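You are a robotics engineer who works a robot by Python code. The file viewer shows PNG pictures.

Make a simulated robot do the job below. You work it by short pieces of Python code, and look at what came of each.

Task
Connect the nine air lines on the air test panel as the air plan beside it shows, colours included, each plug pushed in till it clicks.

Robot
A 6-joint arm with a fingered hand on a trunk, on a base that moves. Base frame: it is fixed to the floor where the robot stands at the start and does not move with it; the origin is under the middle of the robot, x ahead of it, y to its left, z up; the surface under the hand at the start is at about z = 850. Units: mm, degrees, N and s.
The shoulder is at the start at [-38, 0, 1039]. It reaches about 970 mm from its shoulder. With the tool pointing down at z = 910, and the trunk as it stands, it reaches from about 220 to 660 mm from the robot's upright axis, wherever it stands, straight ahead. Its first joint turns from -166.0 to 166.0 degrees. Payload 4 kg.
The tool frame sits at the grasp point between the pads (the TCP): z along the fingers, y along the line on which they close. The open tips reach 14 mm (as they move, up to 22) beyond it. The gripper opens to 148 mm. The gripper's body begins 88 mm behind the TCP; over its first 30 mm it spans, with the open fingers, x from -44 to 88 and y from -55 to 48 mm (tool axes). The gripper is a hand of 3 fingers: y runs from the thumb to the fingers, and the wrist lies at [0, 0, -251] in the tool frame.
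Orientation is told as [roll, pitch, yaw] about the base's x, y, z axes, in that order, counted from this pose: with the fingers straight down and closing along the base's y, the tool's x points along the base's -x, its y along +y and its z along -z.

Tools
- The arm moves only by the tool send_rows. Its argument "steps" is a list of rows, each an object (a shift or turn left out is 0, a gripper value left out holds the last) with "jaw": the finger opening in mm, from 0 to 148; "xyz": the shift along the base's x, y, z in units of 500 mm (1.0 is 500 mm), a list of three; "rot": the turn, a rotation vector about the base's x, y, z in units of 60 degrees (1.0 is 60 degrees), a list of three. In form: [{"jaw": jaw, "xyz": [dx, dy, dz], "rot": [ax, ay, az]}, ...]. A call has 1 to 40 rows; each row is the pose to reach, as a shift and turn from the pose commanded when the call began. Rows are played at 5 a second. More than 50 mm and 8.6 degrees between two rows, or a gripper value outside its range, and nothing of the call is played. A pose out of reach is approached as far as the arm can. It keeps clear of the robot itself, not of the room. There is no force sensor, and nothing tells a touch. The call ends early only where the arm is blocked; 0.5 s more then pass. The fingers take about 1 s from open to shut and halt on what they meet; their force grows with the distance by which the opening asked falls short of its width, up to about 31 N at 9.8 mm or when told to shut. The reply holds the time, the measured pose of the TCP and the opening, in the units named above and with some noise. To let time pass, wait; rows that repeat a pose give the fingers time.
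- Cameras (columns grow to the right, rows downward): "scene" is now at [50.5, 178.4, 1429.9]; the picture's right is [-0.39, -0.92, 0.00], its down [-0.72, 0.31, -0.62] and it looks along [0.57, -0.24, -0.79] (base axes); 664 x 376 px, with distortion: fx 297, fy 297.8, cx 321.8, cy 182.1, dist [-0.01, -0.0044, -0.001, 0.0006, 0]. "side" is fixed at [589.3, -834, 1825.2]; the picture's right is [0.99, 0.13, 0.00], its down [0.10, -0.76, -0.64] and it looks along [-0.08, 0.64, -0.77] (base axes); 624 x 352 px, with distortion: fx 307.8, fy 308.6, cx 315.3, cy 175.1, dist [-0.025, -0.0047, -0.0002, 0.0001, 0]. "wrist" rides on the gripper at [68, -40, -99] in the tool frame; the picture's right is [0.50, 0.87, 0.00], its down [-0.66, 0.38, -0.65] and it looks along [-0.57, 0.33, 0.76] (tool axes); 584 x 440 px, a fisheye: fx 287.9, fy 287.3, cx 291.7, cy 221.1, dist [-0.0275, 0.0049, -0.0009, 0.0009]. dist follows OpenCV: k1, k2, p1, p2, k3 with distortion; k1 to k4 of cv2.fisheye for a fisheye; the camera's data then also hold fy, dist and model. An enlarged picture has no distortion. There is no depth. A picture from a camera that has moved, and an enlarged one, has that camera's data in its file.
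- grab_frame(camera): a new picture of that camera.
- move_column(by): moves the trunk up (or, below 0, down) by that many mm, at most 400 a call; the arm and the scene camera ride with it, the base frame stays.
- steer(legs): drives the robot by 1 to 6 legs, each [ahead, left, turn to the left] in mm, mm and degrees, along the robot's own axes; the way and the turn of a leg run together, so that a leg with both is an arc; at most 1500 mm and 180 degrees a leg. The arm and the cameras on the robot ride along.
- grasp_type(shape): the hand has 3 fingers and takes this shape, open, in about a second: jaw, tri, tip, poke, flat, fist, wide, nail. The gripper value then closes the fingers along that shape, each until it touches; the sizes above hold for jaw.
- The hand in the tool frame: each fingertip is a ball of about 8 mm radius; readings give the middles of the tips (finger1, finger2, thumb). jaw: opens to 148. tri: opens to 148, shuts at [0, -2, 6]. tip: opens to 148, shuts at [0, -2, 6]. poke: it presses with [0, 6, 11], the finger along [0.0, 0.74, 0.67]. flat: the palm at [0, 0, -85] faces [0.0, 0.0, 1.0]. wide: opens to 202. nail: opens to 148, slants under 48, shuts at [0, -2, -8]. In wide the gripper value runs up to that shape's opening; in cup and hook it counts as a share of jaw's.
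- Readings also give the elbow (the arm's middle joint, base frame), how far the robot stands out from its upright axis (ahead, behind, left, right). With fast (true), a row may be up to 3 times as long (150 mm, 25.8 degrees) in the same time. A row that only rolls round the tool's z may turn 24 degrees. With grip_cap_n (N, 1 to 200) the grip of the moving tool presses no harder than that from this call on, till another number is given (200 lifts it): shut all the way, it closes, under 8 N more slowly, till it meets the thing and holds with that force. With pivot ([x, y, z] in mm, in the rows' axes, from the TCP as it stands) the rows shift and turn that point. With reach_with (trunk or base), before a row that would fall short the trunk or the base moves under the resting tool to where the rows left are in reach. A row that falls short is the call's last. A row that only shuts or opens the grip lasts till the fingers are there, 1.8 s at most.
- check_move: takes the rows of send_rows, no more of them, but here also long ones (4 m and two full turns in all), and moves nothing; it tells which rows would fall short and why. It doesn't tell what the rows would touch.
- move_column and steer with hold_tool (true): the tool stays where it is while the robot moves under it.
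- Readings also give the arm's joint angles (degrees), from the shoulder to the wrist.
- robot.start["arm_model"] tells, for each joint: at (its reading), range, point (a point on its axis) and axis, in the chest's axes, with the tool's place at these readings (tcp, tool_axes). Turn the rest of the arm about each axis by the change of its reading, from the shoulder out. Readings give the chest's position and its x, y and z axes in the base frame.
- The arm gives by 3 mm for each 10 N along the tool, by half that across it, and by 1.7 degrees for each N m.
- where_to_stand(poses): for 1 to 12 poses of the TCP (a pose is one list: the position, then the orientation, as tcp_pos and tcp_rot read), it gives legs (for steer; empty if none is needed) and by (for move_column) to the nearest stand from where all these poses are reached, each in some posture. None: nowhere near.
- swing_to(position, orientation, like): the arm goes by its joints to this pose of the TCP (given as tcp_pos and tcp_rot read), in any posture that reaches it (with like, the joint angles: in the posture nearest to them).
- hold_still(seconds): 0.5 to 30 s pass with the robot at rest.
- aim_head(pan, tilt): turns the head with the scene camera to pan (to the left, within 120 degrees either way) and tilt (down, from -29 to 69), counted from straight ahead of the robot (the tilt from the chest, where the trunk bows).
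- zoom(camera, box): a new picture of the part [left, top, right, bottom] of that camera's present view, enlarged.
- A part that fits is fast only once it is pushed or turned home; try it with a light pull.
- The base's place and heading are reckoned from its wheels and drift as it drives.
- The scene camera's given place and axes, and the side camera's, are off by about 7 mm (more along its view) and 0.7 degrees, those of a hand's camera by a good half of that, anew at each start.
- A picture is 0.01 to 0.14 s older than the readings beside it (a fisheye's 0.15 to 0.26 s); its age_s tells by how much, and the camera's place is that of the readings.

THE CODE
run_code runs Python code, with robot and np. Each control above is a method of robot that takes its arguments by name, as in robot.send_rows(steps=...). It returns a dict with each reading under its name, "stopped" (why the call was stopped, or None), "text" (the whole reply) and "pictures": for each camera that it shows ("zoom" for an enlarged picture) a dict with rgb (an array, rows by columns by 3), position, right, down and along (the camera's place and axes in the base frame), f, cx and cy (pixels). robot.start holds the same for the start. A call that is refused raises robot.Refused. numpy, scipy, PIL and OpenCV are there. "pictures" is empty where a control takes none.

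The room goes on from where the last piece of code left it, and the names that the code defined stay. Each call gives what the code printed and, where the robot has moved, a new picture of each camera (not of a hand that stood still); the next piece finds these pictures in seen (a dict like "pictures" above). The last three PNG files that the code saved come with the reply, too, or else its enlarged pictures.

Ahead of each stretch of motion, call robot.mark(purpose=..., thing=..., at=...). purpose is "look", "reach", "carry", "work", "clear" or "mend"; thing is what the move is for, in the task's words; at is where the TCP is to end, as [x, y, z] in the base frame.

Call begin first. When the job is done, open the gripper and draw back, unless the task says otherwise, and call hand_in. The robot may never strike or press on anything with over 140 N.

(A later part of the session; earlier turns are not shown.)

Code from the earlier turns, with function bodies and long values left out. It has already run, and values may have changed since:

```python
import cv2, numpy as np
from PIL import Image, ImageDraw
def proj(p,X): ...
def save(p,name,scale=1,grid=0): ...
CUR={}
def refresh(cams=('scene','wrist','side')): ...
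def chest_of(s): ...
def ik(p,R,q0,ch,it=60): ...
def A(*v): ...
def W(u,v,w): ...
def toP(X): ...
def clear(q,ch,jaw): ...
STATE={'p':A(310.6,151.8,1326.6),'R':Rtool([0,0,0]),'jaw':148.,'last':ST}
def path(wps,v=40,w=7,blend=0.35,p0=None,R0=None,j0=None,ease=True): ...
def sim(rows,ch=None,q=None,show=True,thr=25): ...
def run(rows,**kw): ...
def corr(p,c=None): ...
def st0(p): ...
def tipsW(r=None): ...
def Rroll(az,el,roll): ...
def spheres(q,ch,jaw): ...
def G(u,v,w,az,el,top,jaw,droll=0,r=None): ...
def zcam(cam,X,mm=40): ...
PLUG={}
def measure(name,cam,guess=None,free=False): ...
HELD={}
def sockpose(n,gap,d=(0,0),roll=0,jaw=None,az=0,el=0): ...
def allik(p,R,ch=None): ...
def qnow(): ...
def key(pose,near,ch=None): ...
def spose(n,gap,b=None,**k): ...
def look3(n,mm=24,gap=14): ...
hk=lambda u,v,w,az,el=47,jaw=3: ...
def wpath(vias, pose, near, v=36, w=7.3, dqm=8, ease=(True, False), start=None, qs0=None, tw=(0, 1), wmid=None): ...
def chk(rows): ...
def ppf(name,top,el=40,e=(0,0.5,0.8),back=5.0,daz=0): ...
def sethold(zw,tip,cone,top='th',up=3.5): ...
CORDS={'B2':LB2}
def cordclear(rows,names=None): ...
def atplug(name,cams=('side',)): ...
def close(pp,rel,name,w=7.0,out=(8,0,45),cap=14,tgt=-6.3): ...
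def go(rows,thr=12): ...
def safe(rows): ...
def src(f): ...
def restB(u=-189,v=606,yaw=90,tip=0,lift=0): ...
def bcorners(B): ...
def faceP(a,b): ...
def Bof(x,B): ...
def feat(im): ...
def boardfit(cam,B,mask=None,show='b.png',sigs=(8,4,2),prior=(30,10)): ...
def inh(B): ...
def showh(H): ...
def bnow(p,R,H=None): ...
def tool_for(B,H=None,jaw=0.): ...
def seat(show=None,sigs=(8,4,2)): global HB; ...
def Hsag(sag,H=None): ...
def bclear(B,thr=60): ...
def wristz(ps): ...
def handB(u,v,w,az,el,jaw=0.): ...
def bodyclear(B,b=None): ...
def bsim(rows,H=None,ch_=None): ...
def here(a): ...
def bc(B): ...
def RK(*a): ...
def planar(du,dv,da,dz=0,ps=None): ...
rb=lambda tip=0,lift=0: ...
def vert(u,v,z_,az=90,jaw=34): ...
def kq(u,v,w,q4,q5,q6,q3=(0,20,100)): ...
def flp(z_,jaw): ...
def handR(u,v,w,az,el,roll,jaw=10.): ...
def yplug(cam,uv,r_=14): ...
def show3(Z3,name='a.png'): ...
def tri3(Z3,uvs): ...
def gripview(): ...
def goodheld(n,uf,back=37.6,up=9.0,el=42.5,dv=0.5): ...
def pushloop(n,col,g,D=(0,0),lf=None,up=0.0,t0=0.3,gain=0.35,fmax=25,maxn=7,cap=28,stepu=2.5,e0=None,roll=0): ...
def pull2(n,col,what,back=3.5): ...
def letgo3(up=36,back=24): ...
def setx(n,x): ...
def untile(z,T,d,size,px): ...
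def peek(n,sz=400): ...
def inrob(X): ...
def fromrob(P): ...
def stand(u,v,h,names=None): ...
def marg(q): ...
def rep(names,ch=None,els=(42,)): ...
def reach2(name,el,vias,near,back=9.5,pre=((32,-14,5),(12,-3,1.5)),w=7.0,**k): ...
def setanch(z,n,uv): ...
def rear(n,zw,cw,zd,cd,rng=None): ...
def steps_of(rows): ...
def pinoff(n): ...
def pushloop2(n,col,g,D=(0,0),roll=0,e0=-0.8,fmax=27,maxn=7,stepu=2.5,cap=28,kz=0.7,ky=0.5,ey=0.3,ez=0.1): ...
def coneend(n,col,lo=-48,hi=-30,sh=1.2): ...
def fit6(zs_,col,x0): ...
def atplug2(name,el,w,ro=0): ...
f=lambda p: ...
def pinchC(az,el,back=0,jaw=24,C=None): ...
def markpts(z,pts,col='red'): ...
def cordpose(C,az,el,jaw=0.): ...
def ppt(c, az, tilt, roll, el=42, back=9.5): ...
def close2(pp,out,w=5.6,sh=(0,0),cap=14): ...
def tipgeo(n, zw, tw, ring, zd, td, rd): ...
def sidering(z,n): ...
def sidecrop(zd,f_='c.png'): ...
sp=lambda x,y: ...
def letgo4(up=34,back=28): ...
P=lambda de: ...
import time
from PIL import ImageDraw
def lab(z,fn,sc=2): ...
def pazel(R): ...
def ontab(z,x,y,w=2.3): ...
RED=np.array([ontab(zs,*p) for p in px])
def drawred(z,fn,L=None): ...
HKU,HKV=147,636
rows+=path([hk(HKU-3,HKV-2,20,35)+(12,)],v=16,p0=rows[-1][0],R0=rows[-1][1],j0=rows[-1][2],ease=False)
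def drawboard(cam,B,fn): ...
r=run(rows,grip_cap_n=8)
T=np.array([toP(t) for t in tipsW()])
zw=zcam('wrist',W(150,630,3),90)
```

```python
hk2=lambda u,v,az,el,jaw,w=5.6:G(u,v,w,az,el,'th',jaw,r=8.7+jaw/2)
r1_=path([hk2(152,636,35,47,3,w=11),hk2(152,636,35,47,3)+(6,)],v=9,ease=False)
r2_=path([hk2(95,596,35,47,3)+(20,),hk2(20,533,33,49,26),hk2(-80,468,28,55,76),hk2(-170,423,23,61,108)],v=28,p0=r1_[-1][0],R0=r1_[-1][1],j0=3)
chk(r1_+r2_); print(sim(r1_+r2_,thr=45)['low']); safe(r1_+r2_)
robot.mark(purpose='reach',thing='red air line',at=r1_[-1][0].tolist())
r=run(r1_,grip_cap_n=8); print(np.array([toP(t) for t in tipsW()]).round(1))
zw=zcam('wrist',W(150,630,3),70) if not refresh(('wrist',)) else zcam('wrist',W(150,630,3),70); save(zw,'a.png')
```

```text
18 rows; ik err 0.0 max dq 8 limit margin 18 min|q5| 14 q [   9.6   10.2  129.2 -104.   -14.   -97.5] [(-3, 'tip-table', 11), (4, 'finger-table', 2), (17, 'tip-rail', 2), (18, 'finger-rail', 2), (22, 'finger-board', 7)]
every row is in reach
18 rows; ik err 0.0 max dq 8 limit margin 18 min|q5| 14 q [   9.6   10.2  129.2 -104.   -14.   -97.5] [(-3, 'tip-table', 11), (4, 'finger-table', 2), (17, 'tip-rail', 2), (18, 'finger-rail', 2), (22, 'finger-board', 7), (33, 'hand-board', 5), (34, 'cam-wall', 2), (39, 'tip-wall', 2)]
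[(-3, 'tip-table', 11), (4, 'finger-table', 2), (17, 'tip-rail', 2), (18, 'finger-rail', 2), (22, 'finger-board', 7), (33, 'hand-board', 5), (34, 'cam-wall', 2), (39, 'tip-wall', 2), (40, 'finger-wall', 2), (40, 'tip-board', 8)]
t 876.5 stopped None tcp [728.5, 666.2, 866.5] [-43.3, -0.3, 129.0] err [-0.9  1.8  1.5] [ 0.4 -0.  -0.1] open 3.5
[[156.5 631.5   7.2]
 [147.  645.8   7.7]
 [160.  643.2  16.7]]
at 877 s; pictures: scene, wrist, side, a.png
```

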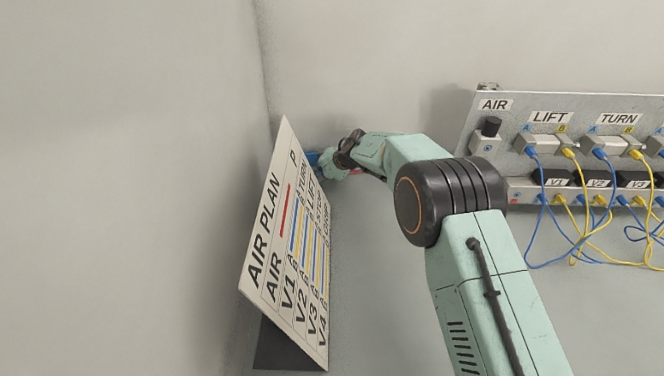

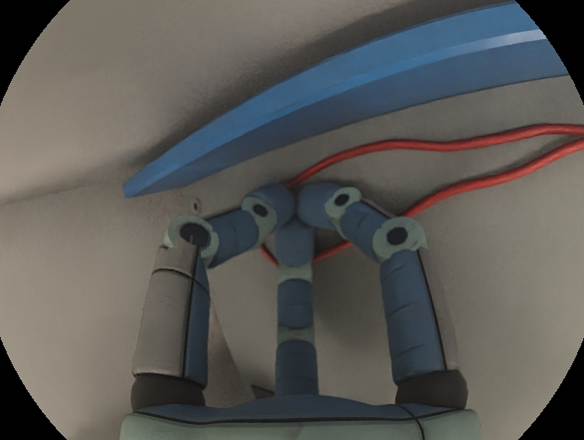

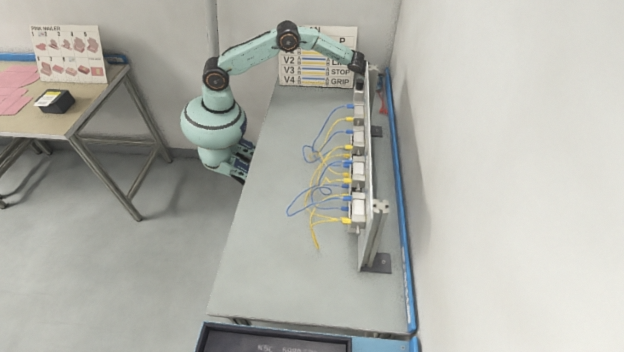

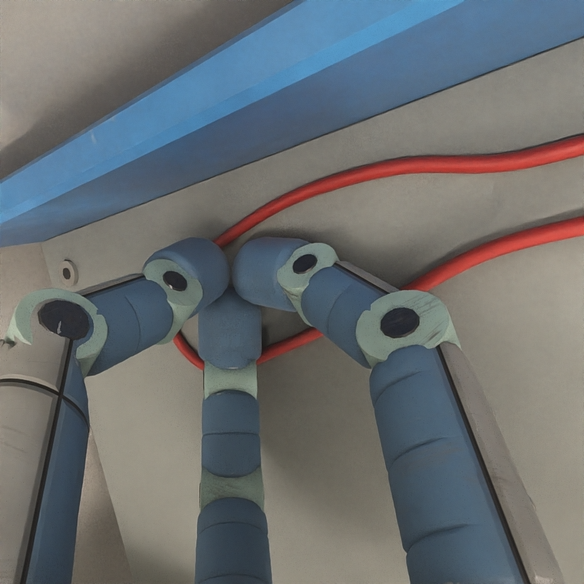

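```python
robot.mark(purpose='carry',thing='red air line, drawn out of the corner',at=r2_[-1][0].tolist())
r=run(r2_,grip_cap_n=8); print(qnow().round()); print(np.array([toP(t) for t in tipsW()]).round(1)); refresh()
zw=zcam('wrist',W(-40,450,3),170); save(zw,'a.png'); zd=zcam('side',W(-20,450,3),170); save(zd,'b.png')
```

```text
t 880.0 stopped None tcp [443.6, 437.3, 880.3] [-29.4, -0.3, 117.2] err [-1.9 -3.   2.7] [ 0.4 -0.2  0.1] open 111.3
[  10.   10.  129. -104.  -15.  -98.]
[[-151.1  368.7    8.8]
 [-196.3  472.7    8. ]
 [ -96.2  452.1   53.7]]
at 880 s; pictures: scene, wrist, side, a.png, b.png
```

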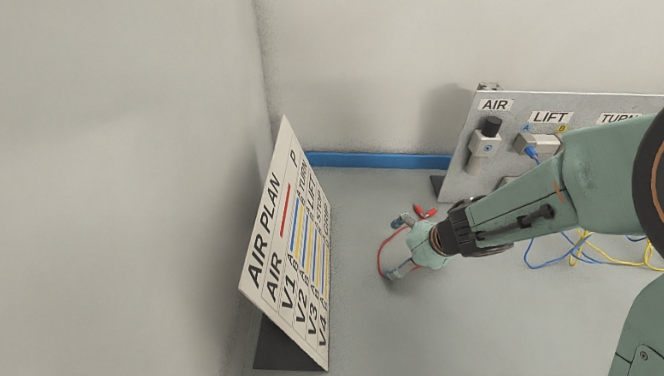

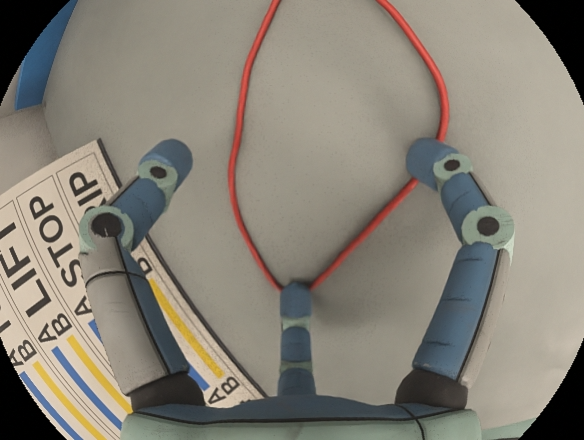

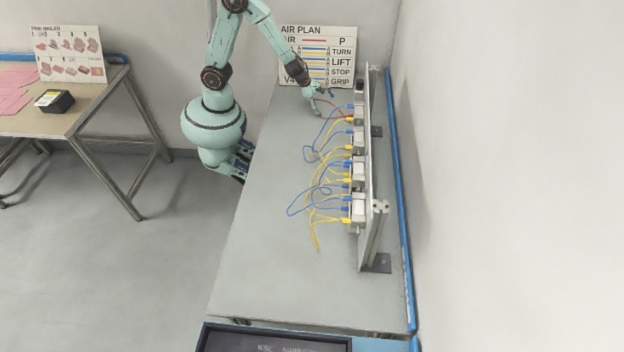

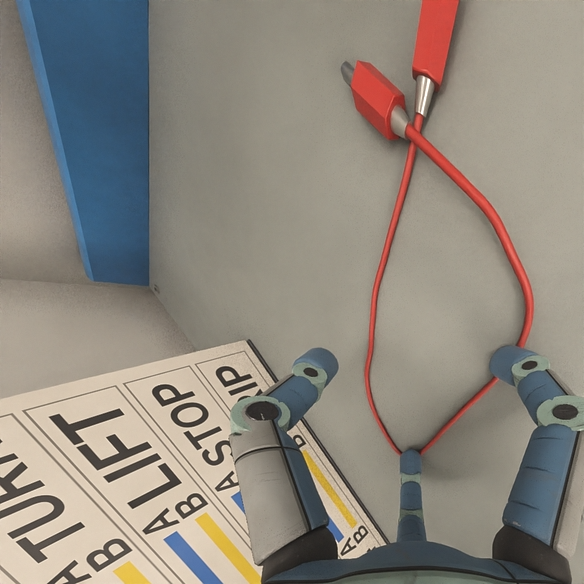

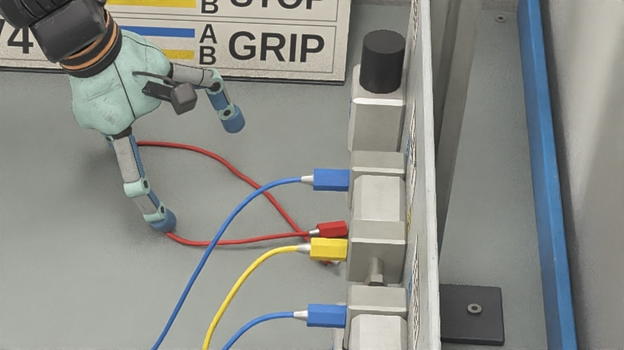

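```python
zs=zcam('scene',W(10,385,5),75); save(zs,'a.png')
zw=zcam('wrist',W(10,385,5),70); save(zw,'b.png')
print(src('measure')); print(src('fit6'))
```

```text
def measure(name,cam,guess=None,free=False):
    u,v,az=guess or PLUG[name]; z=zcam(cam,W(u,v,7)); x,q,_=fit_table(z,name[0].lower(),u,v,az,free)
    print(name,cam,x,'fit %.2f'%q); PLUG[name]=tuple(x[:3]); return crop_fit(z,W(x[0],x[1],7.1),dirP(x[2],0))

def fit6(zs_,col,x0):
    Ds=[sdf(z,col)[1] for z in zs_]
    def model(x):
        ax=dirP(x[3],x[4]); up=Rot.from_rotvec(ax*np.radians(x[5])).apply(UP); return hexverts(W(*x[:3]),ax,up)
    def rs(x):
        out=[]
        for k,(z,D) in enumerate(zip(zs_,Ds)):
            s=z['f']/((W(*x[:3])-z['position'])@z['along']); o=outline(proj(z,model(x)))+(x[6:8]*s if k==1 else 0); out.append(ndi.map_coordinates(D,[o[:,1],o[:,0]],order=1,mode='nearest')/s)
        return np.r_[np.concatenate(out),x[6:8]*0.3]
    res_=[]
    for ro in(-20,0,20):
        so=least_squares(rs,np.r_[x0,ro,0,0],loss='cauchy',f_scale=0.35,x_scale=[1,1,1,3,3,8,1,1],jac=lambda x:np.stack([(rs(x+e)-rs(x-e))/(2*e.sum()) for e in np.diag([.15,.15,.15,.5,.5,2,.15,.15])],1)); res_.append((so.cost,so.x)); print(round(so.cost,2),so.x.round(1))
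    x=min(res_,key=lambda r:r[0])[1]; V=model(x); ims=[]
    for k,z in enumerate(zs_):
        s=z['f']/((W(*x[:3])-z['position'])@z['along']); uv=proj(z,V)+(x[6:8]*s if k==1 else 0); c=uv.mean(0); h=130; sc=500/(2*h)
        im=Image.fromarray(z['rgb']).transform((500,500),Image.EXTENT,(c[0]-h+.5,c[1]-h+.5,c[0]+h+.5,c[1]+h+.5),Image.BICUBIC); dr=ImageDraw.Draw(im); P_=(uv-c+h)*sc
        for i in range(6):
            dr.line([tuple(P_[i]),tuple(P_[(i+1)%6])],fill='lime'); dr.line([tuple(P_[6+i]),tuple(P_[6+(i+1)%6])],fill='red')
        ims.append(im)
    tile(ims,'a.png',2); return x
at 880 s; pictures: a.png, b.png
```

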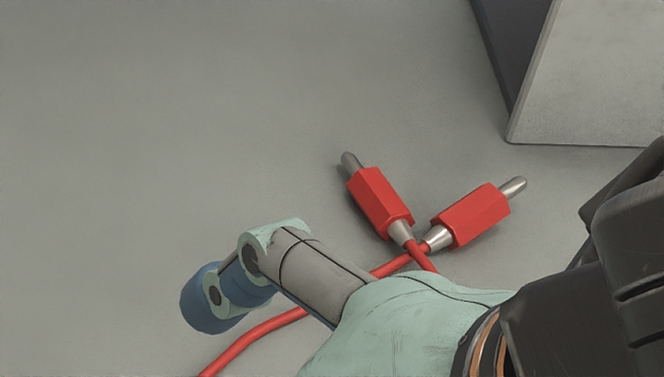

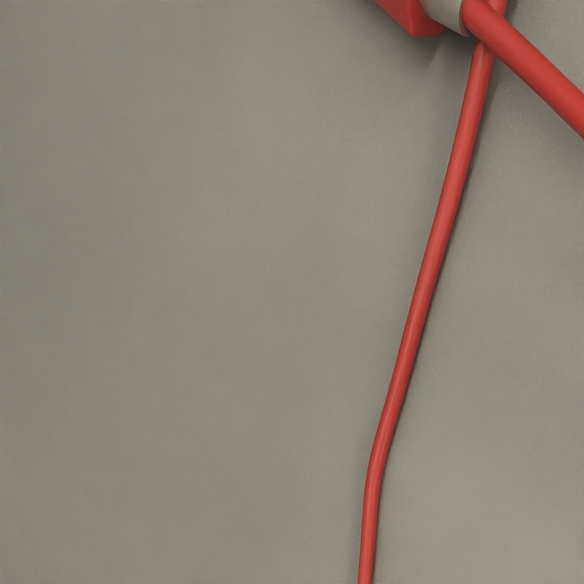

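```python
zw=zcam('wrist',W(-30,375,5),70); save(zw,'b.png')
print('b',[ontab(zs,x,y,w_).round(1) for x,y,w_ in [(347,155,6),(381,203,8.5),(408,241,11)]])
print('a',[ontab(zs,x,y,w_).round(1) for x,y,w_ in [(524,181,7),(471,215,7),(426,246,7),(380,271,4),(300,313,2.3),(200,376,2.3)]])
```

```text
b [array([ 26.5, 375.7,   6. ]), array([ -1. , 368.7,   8.5]), array([-22.3, 363.7,  11. ])]
a [array([ 13.8, 311. ,   7. ]), array([ -4.6, 335.5,   7. ]), array([-20.9, 355.9,   7. ]), array([-31.1, 374.3,   4. ]), array([-50.9, 406.9,   2.3]), array([-81. , 447.3,   2.3])]
at 880 s; pictures: b.png
```

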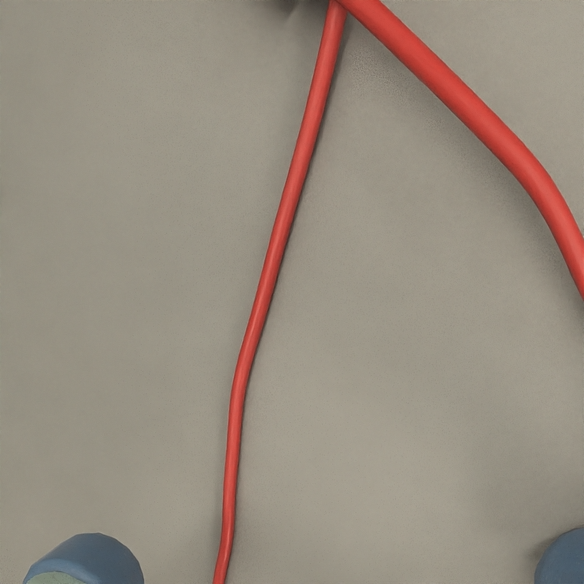

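```python
PLUG['Rb']=(-1,369,14); PLUG['Ra']=(-4.6,335.5,-53)
def tipose(u,v,w,az,el,jaw=108,droll=0):
    R=Rroll(az,el,60+droll); r_=8+jaw/2+1.5; return (W(u,v,w)-R@A(r_*np.cos(np.pi/6),r_*0.5,6),R,jaw)
print(STATE['last']['fingertips'])
for dr_ in(-5,5):
    p,R,j=tipose(10,352,9,30,63,droll=dr_); print(dr_,[toP(p+R@np.array(t)).round() for t in STATE['last']['fingertips']])
rows=path([tipose(-140,367,24,24,61)+(14,),tipose(-40,358,48,29,63,droll=4),tipose(9,353,34,32,63,droll=5)+(18,),tipose(10,352,26,32,63,droll=5)+(8,)],v=30)
chk(rows); print(sim(rows,thr=45)['low'])
```

```text
[[55.6, 31.8, 4.7], [-57.8, 33.1, 5.5], [0.2, -62.7, 6.7]]
-5 [array([ 10., 351.,  10.]), array([-55., 444.,   4.]), array([ 48., 446.,  49.])]
5 [array([ 10., 351.,  10.]), array([-40., 453.,  13.]), array([ 63., 436.,  53.])]
10 rows; ik err 0.0 max dq 11 limit margin 18 min|q5| 15 q [  12.5   26.9   92.6 -145.   -32.9  -58.8] [(3, 'tip-table', 0), (15, 'cam-plate', 9), (17, 'finger-table', 0)]
every row is in reach
10 rows; ik err 0.0 max dq 11 limit margin 18 min|q5| 15 q [  12.5   26.9   92.6 -145.   -32.9  -58.8] [(3, 'tip-table', 0), (15, 'cam-plate', 9), (17, 'finger-table', 0), (33, 'cam-postL', 9), (43, 'cam-reg', 7), (44, 'finger-plate', 9)]
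[(3, 'tip-table', 0), (15, 'cam-plate', 9), (17, 'finger-table', 0), (33, 'cam-postL', 9), (43, 'cam-reg', 7), (44, 'finger-plate', 9)]
at 880 s; pictures: scene, wrist, side
```

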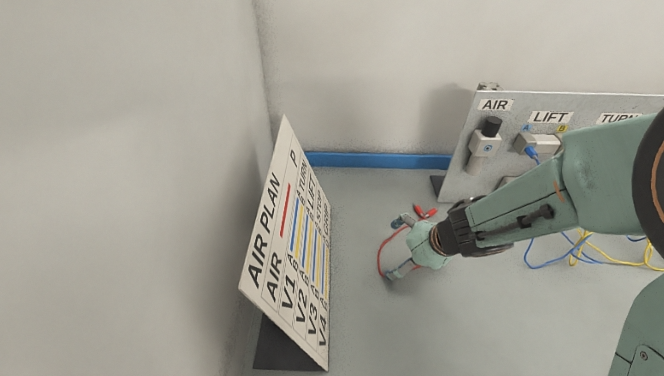

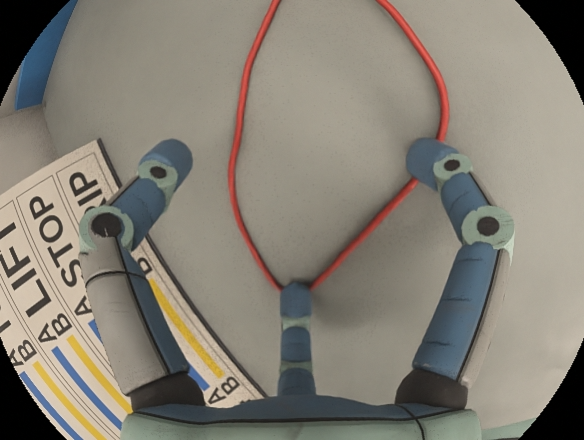

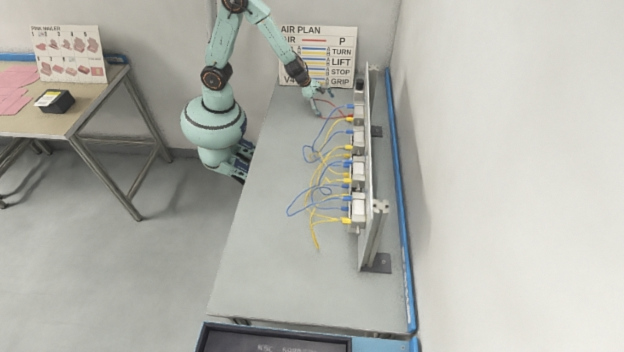

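```python
rows=path([tipose(-140,367,24,24,61)+(14,),tipose(-40,358,46,29,59,droll=4),tipose(9,353,34,32,58,droll=5)+(18,),tipose(10,352,27,32,58,droll=5)+(8,)],v=30)
print(sim(rows,thr=45)['low']); safe(rows)
robot.mark(purpose='reach',thing='lower red plug, to slide it clear of the other',at=tipose(10,352,9,32,58,droll=5)[0].tolist())
r=run(rows,grip_cap_n=8); refresh(); T=np.array([toP(t) for t in tipsW()]); print(T.round(1))
measure('Rb','wrist').save('b.png'); measure('Ra','wrist').save('c.png')
zw=zcam('wrist',W(0,352,5),60); drawred(zw,'a.png',[(T[0,0],T[0,1],9),(T[0,0],T[0,1],0)])
```

```text
10 rows; ik err 0.0 max dq 8 limit margin 18 min|q5| 15 q [  13.9   25.5   96.8 -132.2  -29.9  -71.9] [(3, 'tip-table', 0), (15, 'cam-plate', 9), (17, 'finger-table', 0), (31, 'cam-postL', 9), (37, 'cam-reg', 8), (43, 'cam-bowl', 9), (44, 'finger-plate', 9)]
[(3, 'tip-table', 0), (15, 'cam-plate', 9), (17, 'finger-table', 0), (31, 'cam-postL', 9), (37, 'cam-reg', 8), (43, 'cam-bowl', 9), (44, 'finger-plate', 9)]
t 882.4 stopped None tcp [601.0, 427.9, 904.2] [-31.8, -2.5, 121.8] err [ 1.  -1.6  1.3] [-0.2  0.  -0. ] open 108.8
[[ 10.9 351.2  29. ]
 [-39.5 446.8  34. ]
 [ 57.7 434.3  80. ]]
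Rb wrist [ -8.4 366.8  27.9] fit 0.20
Ra wrist [ 20.  409.3  66.5] fit 0.34
at 882 s; pictures: scene, wrist, side, b.png, c.png, a.png
```

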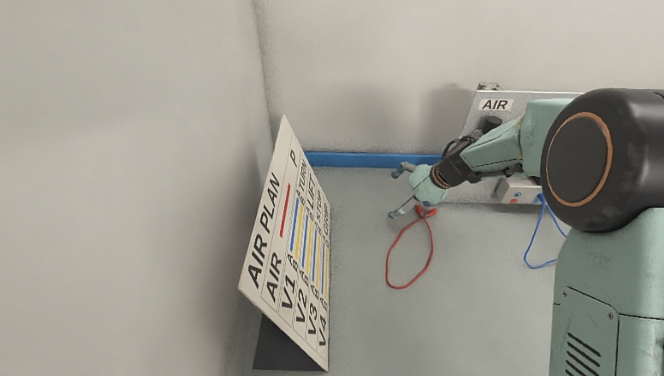

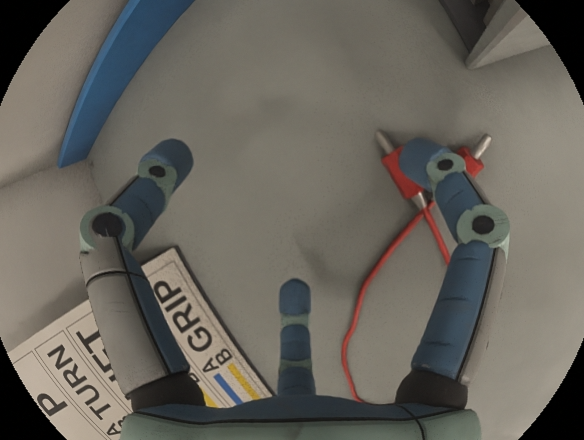

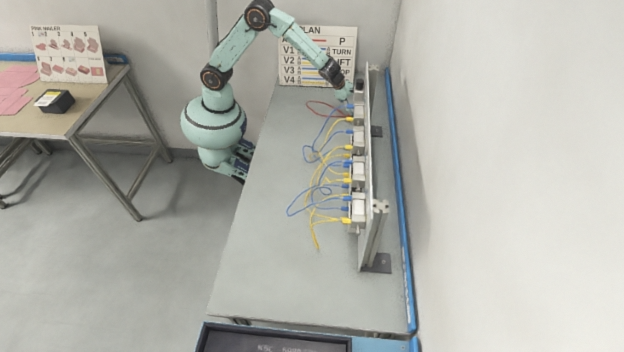

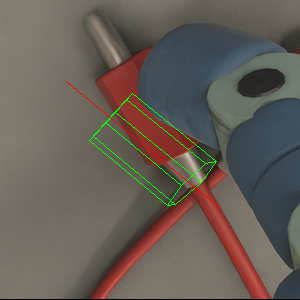

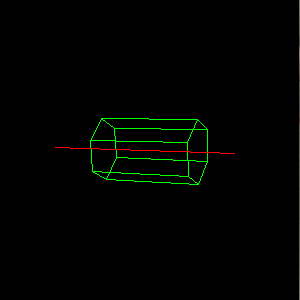

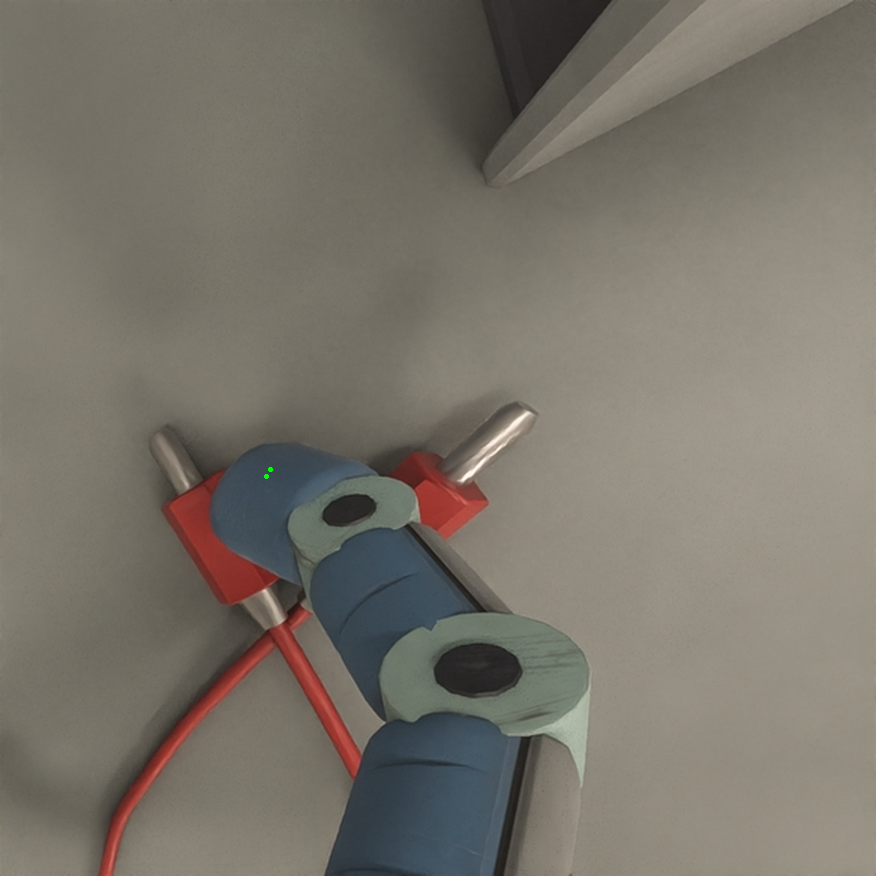

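```python
bt,bc=ontab(zw,160/1.5,432/1.5,6),ontab(zw,272/1.5,624/1.5,11); at_,ah=ontab(zw,527/1.5,410/1.5,7),ontab(zw,452/1.5,472/1.5,7)
print(bt.round(1),bc.round(1),at_.round(1),ah.round(1))
db=(bt-bc)[:2]/np.linalg.norm((bt-bc)[:2]); da=(at_-ah)[:2]/np.linalg.norm((at_-ah)[:2])
print(np.degrees(np.arctan2(*db[::-1])),np.degrees(np.arctan2(*da[::-1])))
for X in (T[0,:2],A(12,349)): print(X,'to b',np.cross(db,X-bt[:2]).round(1),'to a',np.cross(da,X-at_[:2]).round(1),'along a from tip',(da@(X-at_[:2])).round(1))
```

```text
[ 27.9 367.4   6. ] [-18.6 359.6  11. ] [  4.8 311.4   7. ] [ -1.1 323.3   7. ]
9.633625823756832 -63.793675496084575
[ 10.9 351.2] to b -13.2 to a 23.1 along a from tip -33.0
[ 12. 349.] to b -15.5 to a 23.1 along a from tip -30.6
at 882 s; pictures: none, as the robot has not moved
```

```python
rows=path([tipose(9.5,346.5,20,32,58,droll=5),tipose(9.5,346.5,9,32,58,droll=5)],v=8,ease=False)
rows+=path([tipose(-57,319,9,30,58,droll=5)],v=12,p0=rows[-1][0],R0=rows[-1][1],j0=108)
print(sim(rows,thr=45)['low']); safe(rows)
robot.mark(purpose='work',thing='slide the lower red plug clear of the upper one',at=rows[-1][0].tolist())
r=run(rows,grip_cap_n=8); refresh(); T=np.array([toP(t) for t in tipsW()]); print(T.round(1))
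zw=zcam('wrist',W(-40,340,5),80); save(zw,'a.png'); zs=zcam('scene',W(-40,340,5),90); save(zs,'b.png')
```

```text
10 rows; ik err 0.0 max dq 2 limit margin 33 min|q5| 27 q [  18.5   20.3  111.  -117.4  -26.6  -90. ] [(1, 'tip-table', 3), (11, 'cam-plate', 2), (14, 'finger-table', 3), (27, 'cam-postL', 2), (28, 'cam-bowl', 5), (33, 'cam-reg', 6), (41, 'finger-plate', 2), (42, 'tip-plate', 2)]
[(1, 'tip-table', 3), (11, 'cam-plate', 2), (14, 'finger-table', 3), (27, 'cam-postL', 2), (28, 'cam-bowl', 5), (33, 'cam-reg', 6), (41, 'finger-plate', 2), (42, 'tip-plate', 2)]
t 884.7 stopped None tcp [535.8, 392.2, 887.0] [-32.0, -2.6, 120.0] err [-1.8  0.1  2.1] [ 0.  -0.1  0.1] open 108.4
[[ -58.4  320.2   11.6]
 [-105.8  417.3   16.8]
 [  -9.2  401.6   63. ]]
at 885 s; pictures: scene, wrist, side, a.png, b.png
```

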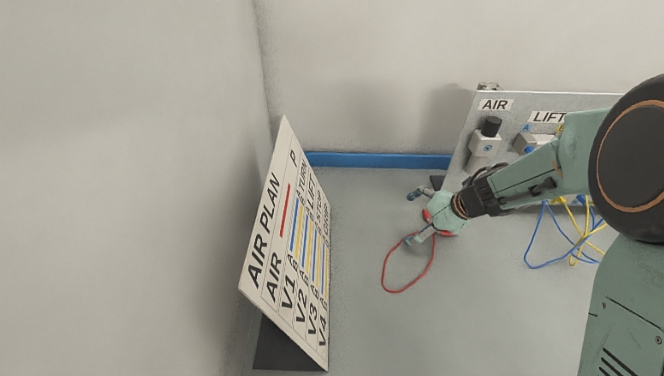

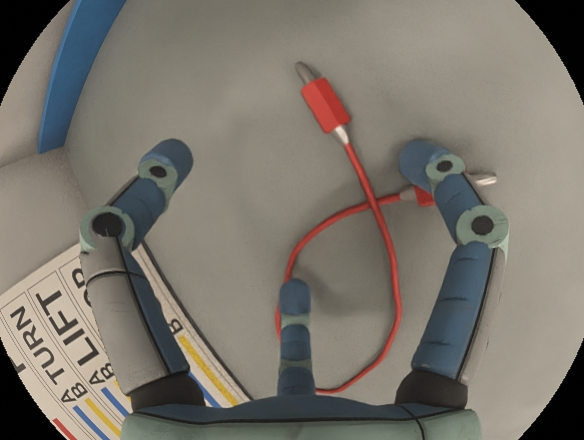

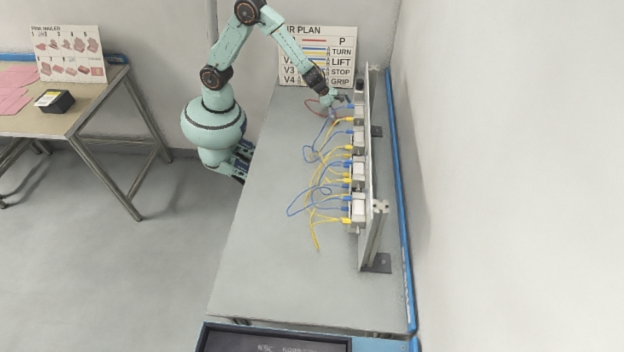

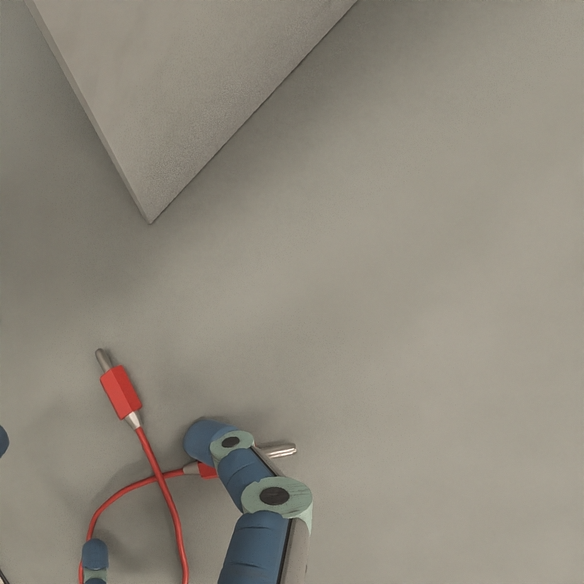

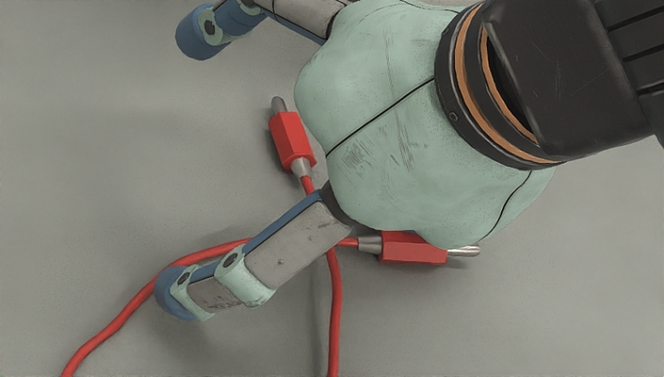

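```python
bt,bc=ontab(zw,100,353,7),ontab(zw,138,426,7); print(bt.round(1),bc.round(1)); db=(bt-bc); az_=np.degrees(np.arctan2(db[1],db[0])); c_=bt-db/np.linalg.norm(db)*26
PLUG['Rb']=(c_[0],c_[1],az_); measure('Rb','wrist').save('a.png'); pw=PLUG['Rb']
measure('Rb','scene').save('b.png'); PLUG['Rb']=pw
print('a',ontab(zs,478,251,7).round(1),ontab(zs,359,243,7).round(1))
pp=ppf('Rb','th',42,back=9.5)
print(qnow().round(),[q.round() for q in allik(*pp(7)[:2])])
# cords near P
zsP=zcam('scene',W(-110,130,90),150); zdP=zcam('side',W(-110,130,90),150); print({k:v[::max(1,len(v)//8)].round().tolist() for k,v in CORDS.items() if k in('B2','B3','Y2')})
```

```text
[  8.  351.8   7. ] [-38.6 349.4   7. ]
Rb wrist [-17.  350.8   2.6] fit 0.96
Rb scene [-16.2 351.9   2.7] fit 0.83
a [-75.8 286.6   7. ] [-73.2 336.1   7. ]
[  18.   20.  111. -117.  -27.  -90.] [array([  15.,   23.,  120.,  -25.,  -23., -162.]), array([ 15.,  23., 120., 155.,  23.,  18.])]
{'B2': [[-147.0, 48.0, 69.0], [-169.0, 60.0, 70.0], [-191.0, 68.0, 73.0], [-206.0, 53.0, 74.0], [-202.0, 32.0, 68.0], [-192.0, 13.0, 60.0], [-173.0, 10.0, 46.0], [-151.0, 17.0, 40.0], [-134.0, 28.0, 33.0]], 'B3': [[-38.0, -26.0, 75.0], [-82.0, -17.0, 64.0], [-124.0, 21.0, 48.0], [-161.0, 86.0, 25.0], [-166.0, 146.0, 8.0], [-139.0, 153.0, 60.0], [-116.0, 150.0, 120.0], [-95.0, 158.0, 165.0], [-67.0, 167.0, 200.0]], 'Y2': [[-148.0, 44.0, 63.0], [-158.0, 43.0, 61.0], [-169.0, 47.0, 52.0], [-177.0, 51.0, 38.0], [-176.0, 48.0, 21.0], [-163.0, 44.0, 19.0], [-151.0, 45.0, 21.0], [-145.0, 45.0, 38.0], [-143.0, 46.0, 51.0]]}
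at 885 s; pictures: a.png, b.png
```

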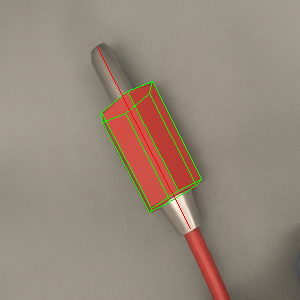

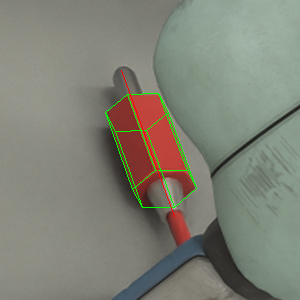

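```python
PLUG['Ra']=(-74.5,312.5,-93)
HELD.update(tip=A(0,-21,33),ax=A(0,-np.sin(np.radians(46)),np.cos(np.radians(46))),top='th')
CORDS['V1Aplug']=np.array([[u_,75+dv,73+dw] for u_ in range(-24,1,4) for dv,dw in((6,0),(3,5))]+[[u_,75,73] for u_ in range(-70,-24,5)])
CORDS['LAplug']=np.array([[u_,168,207] for u_ in range(-36,1,4)])
B3=CORDS['B3']; 
for ro in(-45,-55,-65,-75):
    rr=[sockpose('P',g_,roll=ro,jaw=8) for g_ in(30,10,0,-16)]; q=key(rr[2],(-137,47,-84))[0]; ch=chest_of(STATE['last']); out={}
    for p,R,j in rr:
        q=ik(p,R,q,ch)[0]; C,r_,nm=spheres(q,ch,15); Pp=toP(C)
        for k,L in CORDS.items():
            d_=np.linalg.norm(Pp[:,None]-L[None],axis=2).min(1)-r_-2.3; a_=np.argmin(d_)
            if k not in out or d_[a_]<out[k][0]: out[k]=(round(d_[a_]),nm[a_])
    print(ro,q.round(),{k:v for k,v in out.items() if v[0]<40},[(k,round(d_)) for k,d_ in sorted(clear(q,ch,15).items(),key=lambda x:x[1])[:6]])
p1=tipose(-52,322,32,27,56,jaw=100,droll=4)
r0_=path([p1],v=14,ease=False)
rows,qs=wpath([],pp(39,fwd=-12),(-25,-23,-162),start=r0_[-1],v=22,ease=(False,False))
rows=r0_+rows; rows+=path([pp(19,fwd=-4),pp(7)+(7,)],v=14,p0=rows[-1][0],R0=rows[-1][1],j0=rows[-1][2],ease=False)
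chk(rows); print(qs[::2].round()); print([(toP(p).round(),round(j)) for p,R,j in rows[::2]])
```

```text
-45 [  24.   24.  114. -149.   28.  -70.] {'B3': (-16, 'cam'), 'V1Aplug': (32, 'tip'), 'LAplug': (11, 'cam')} [(('tip', 'manif'), -2), (('finger', 'manif'), 1), (('tip', 'valves'), 30), (('finger', 'valves'), 40), (('tip', 'plate'), 40), (('finger', 'plate'), 42)]
-55 [  21.   26.  115. -144.   39.  -79.] {'B3': (-10, 'finger'), 'V1Aplug': (34, 'tip'), 'LAplug': (17, 'cam')} [(('tip', 'manif'), -2), (('finger', 'manif'), 0), (('tip', 'valves'), 30), (('tip', 'plate'), 40), (('finger', 'valves'), 42), (('finger', 'plate'), 42)]
-65 [  19.   30.  116. -142.   50.  -85.] {'B3': (-7, 'finger'), 'V1Aplug': (37, 'tip'), 'LAplug': (34, 'cam')} [(('tip', 'manif'), -2), (('finger', 'manif'), 1), (('tip', 'valves'), 31), (('finger', 'table'), 38), (('tip', 'plate'), 40), (('finger', 'plate'), 42)]
-75 [  18.   34.  115. -141.   61.  -90.] {'B3': (-7, 'finger'), 'V1Aplug': (39, 'tip')} [(('tip', 'manif'), -2), (('finger', 'manif'), 3), (('finger', 'table'), 32), (('tip', 'valves'), 33), (('tip', 'plate'), 40), (('finger', 'plate'), 42)]
17 rows; ik err 0.0 max dq 8 limit margin 10 min|q5| 21 q [  14.9   23.5  119.8  -24.8  -23.2 -162. ] [(-2, 'tip-table', 16), (3, 'finger-table', 16)]
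every row is in reach
[[  19.   18.  113. -108.  -26.  -95.]
 [  20.   18.  115.  -93.  -25. -107.]
 [  19.   18.  118.  -77.  -24. -120.]
 [  18.   18.  120.  -61.  -23. -132.]
 [  17.   18.  121.  -45.  -22. -145.]
 [  15.   18.  122.  -30.  -21. -157.]]
[(array([-56., 377.,  44.]), 104), (array([-51., 374.,  55.]), 93), (array([-48., 369.,  54.]), 80), (array([-45., 364.,  53.]), 67), (array([-42., 359.,  52.]), 54), (array([-39., 354.,  51.]), 41), (array([-36., 349.,  50.]), 28), (array([-27., 350.,  29.]), 28), (array([-24., 350.,  18.]), 28)]
at 885 s; pictures: scene, wrist, side
```

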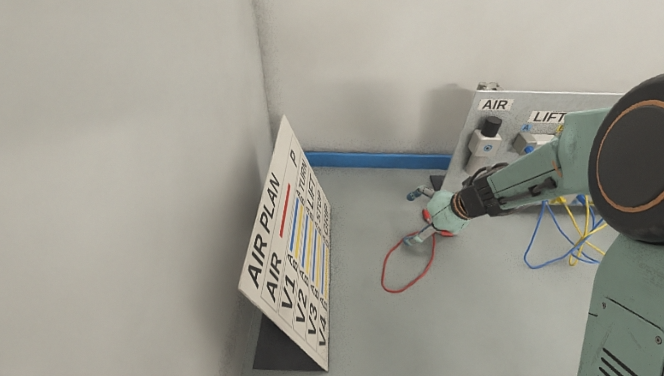

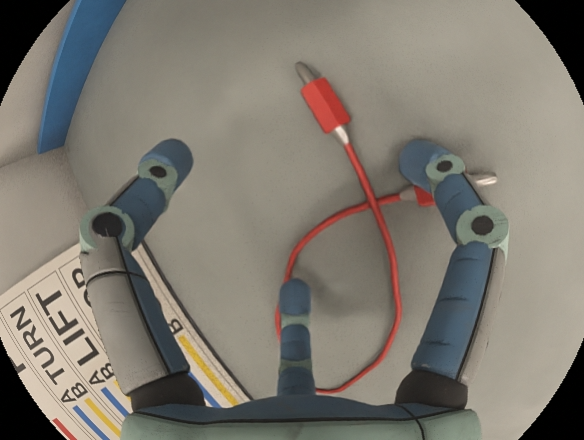

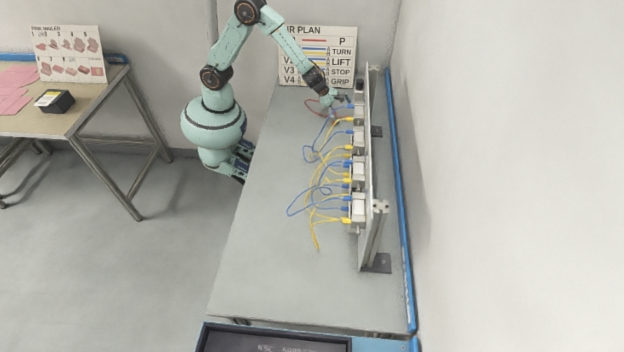

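```python
safe(rows)
robot.mark(purpose='reach',thing='first plug of the red line',at=rows[-1][0].tolist())
r=run(rows,grip_cap_n=8); print(r['stopped'],qnow().round())
rel=atplug('Rb')
```

```text
t 888.4 stopped None tcp [573.0, 366.4, 870.7] [-47.9, 0.1, 96.8] err [-1.9 -0.4  0.8] [-0.1  0.1  0.1] open 27.3
None [  15.   23.  120.  -25.  -23. -162.]
Rb wrist [-17.7 348.2   2.5] fit 0.74
tips mid [-11.8  -0.6   7.5] wrist fit [-0.8 -2.6] -> tips rel. plug [-10.9   2. ] daz -0.1
at 888 s; pictures: scene, wrist, side, m.png
```

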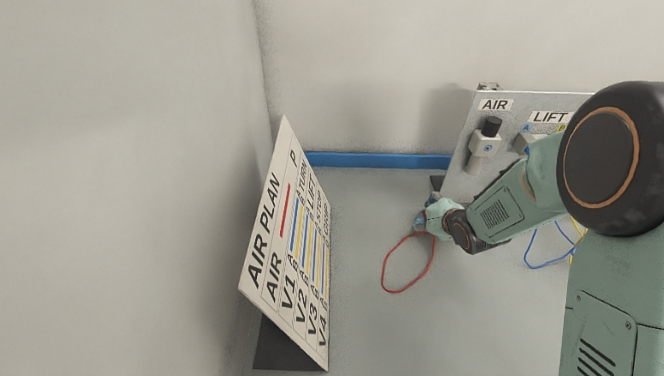

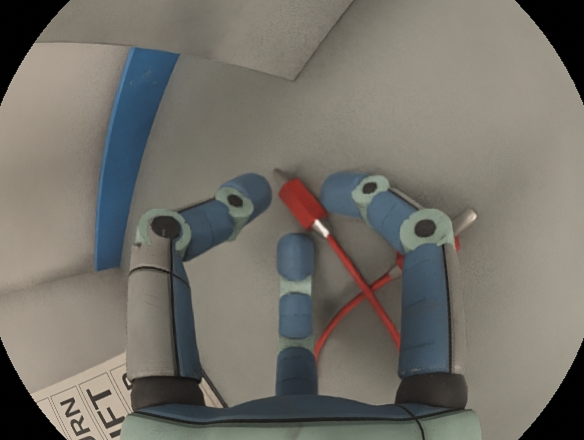

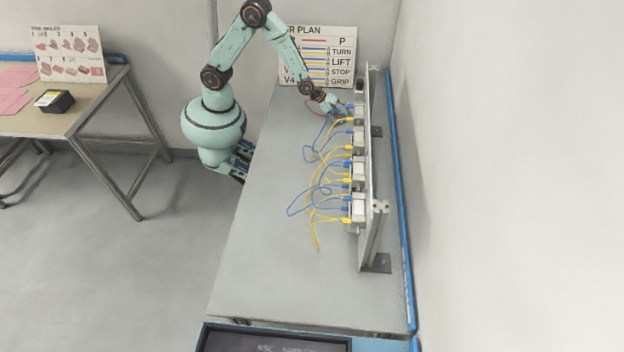

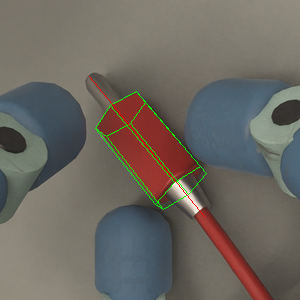

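```python
close(pp,rel,'Rb',w=6.2,out=(-14,-6,50),tgt=-8.7); zw=gripview()
```

```text
t 899.0 stopped None tcp [575.2, 363.1, 866.7] [-47.9, 0.1, 96.8] err [ 0. -2. -0.] [-0.1  0.1  0.1] open 16.8
[[11.3, 3.8, 4.4], [-11.7, 5.2, 2.9], [-0.1, -9.1, 1.7]]
t 900.6 stopped None tcp [561.3, 356.5, 916.2] [-47.9, 0.1, 96.8] err [-0.7 -1.  -0.5] [-0.1  0.1  0.1] open 16.3
[[11.4, 1.2, 3.9], [-10.9, 3.2, 2.8], [0.3, -5.9, 1.6]]
at 901 s; pictures: scene, wrist, side, a.png, b.png
```

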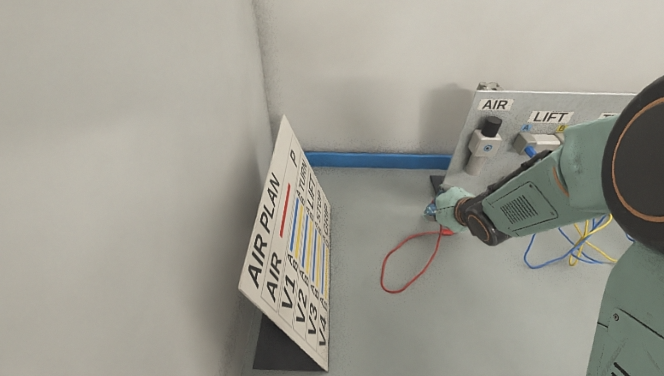

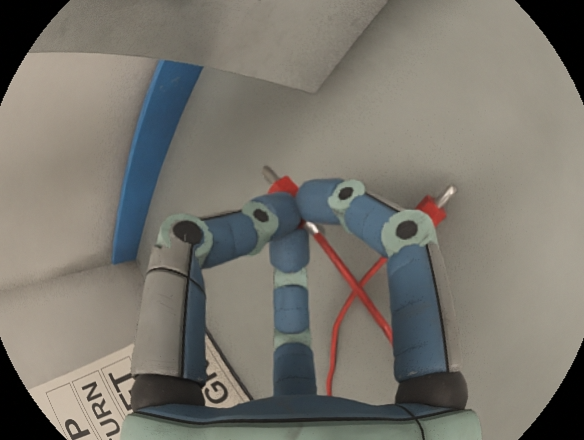

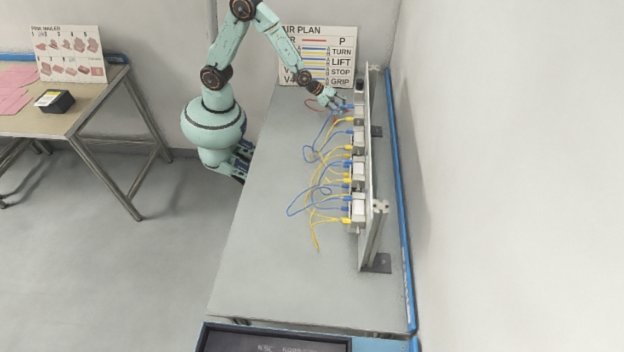

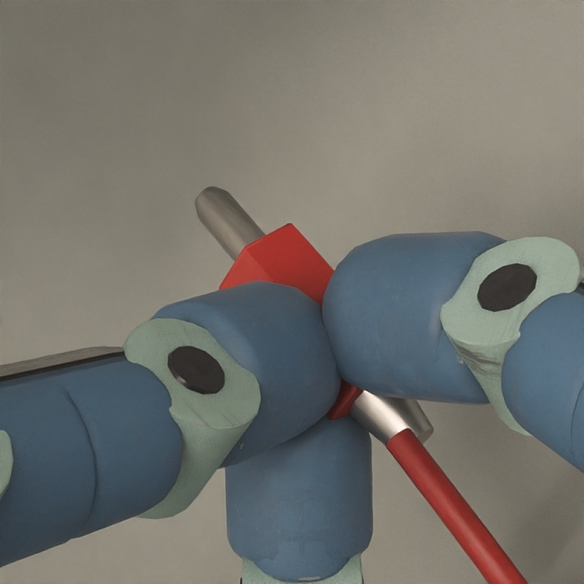

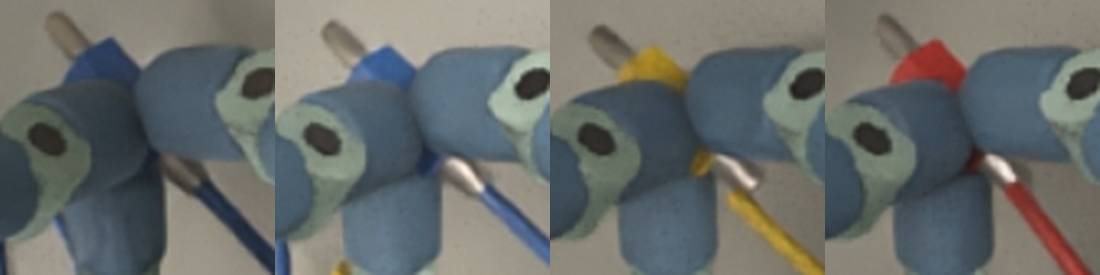

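```python
sethold(zw,(207,197),(417,439),up=4)
n='P'; col='r'; ROLL=-62
ps=spose(n,10,roll=ROLL); print(toP(ps[0]).round(),toP(STATE['p']).round())
rows,qs=wpath([(-52,270,78),(-55,190,80)],ps,(-142,47,-84),v=26,ease=(True,True))
chk(rows); cordclear(rows); print(qs[::2].round()); print([toP(p+R@HELD['tip']).round() for p,R,j in rows]); print([tuple(int(x) for x in np.round(pazel(R))) for p,R,j in rows[::2]])
```

```text
tip [ -2.  -19.   35.1] cone [ 0.9 13.2 -3.3] pitch above tool z 40.0 yaw -3.3
{'tip': array([ -2. , -20.7,  33.6]), 'ax': array([-0.1, -0.7,  0.7]), 'top': 'th'}
[-49. 141.  76.] [-37. 342.  65.]
15 rows; ik err 0.0 max dq 13 limit margin 17 min|q5| 0 q [  20.2   29.4  121.5 -147.3   56.9  -76.9] []
every row is in reach
cords {'B2': (101, 'finger', 14), 'B3': (-2, 'finger', 14), 'Y2': (106, 'finger', 14), 'Y1': (84, 'tip', 14), 'B4': (230, 'tip', 14), 'Y3': (465, 'finger', 14), 'V1Aplug': (43, 'tip', 14), 'LAplug': (59, 'cam', 13)}
[[  17.   16.  121.  -39.  -16. -149.]
 [  18.   14.  118.  -55.   -6. -139.]
 [  16.   14.  116.  -71.    5. -128.]
 [  14.   16.  115.  -87.   16. -117.]
 [  13.   18.  116. -103.   27. -106.]
 [  14.   21.  118. -119.   38.  -96.]
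 [  17.   26.  121. -135.   49.  -85.]
 [  20.   29.  122. -147.   57.  -77.]]
[array([ -1., 338.,  59.]), array([ -5., 324.,  60.]), array([ -9., 309.,  61.]), array([-12., 294.,  62.]), array([-15., 278.,  62.]), array([-17., 261.,  62.]), array([-18., 245.,  63.]), array([-18., 228.,  63.]), array([-19., 212.,  65.]), array([-19., 196.,  66.]), array([-19., 181.,  68.]), array([-17., 167.,  70.]), array([-15., 153.,  71.]), array([-12., 139.,  72.]), array([-10., 133.,  73.])]
[(6, 0), (6, -6), (3, -11), (-1, -14), (-4, -13), (-5, -10), (-3, -5), (0, 0)]
at 901 s; pictures: scene, wrist, side
```

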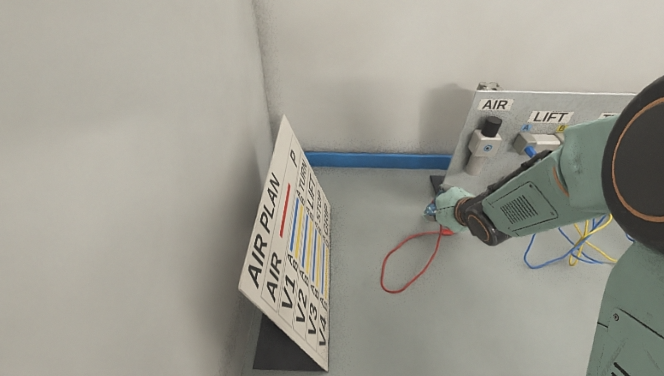

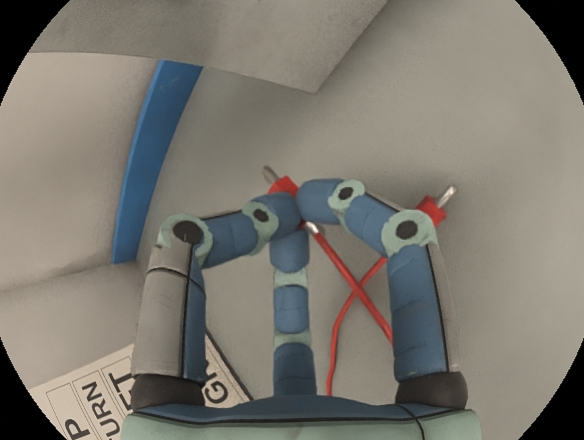

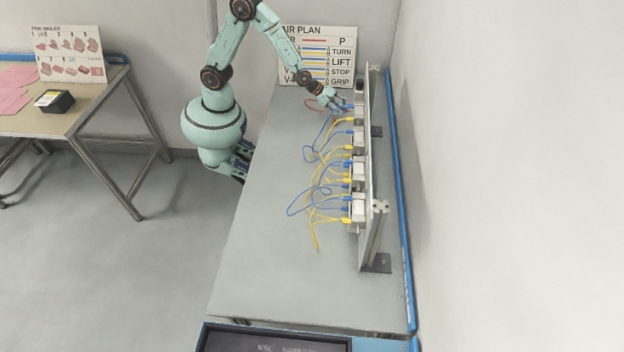

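```python
robot.mark(purpose='carry',thing='red line plug to P',at=rows[-1][0].tolist())
r=go(rows); print(qnow().round()); time.sleep(0.3); zw,zs,zd=look3(n); save(zw,'a.png'); save(zd,'b.png'); save(zs,'c.png')
```

```text
t 904.1 stopped None tcp [563.4, 155.7, 926.2] [-53.2, 64.9, 86.3] err [-1.5 -0.5 -1.2] [ 0.  -0.1  0.1] open 13.3
[  20.   29.  122. -148.   57.  -77.]
at 904 s; pictures: scene, wrist, side, a.png, b.png, c.png
```

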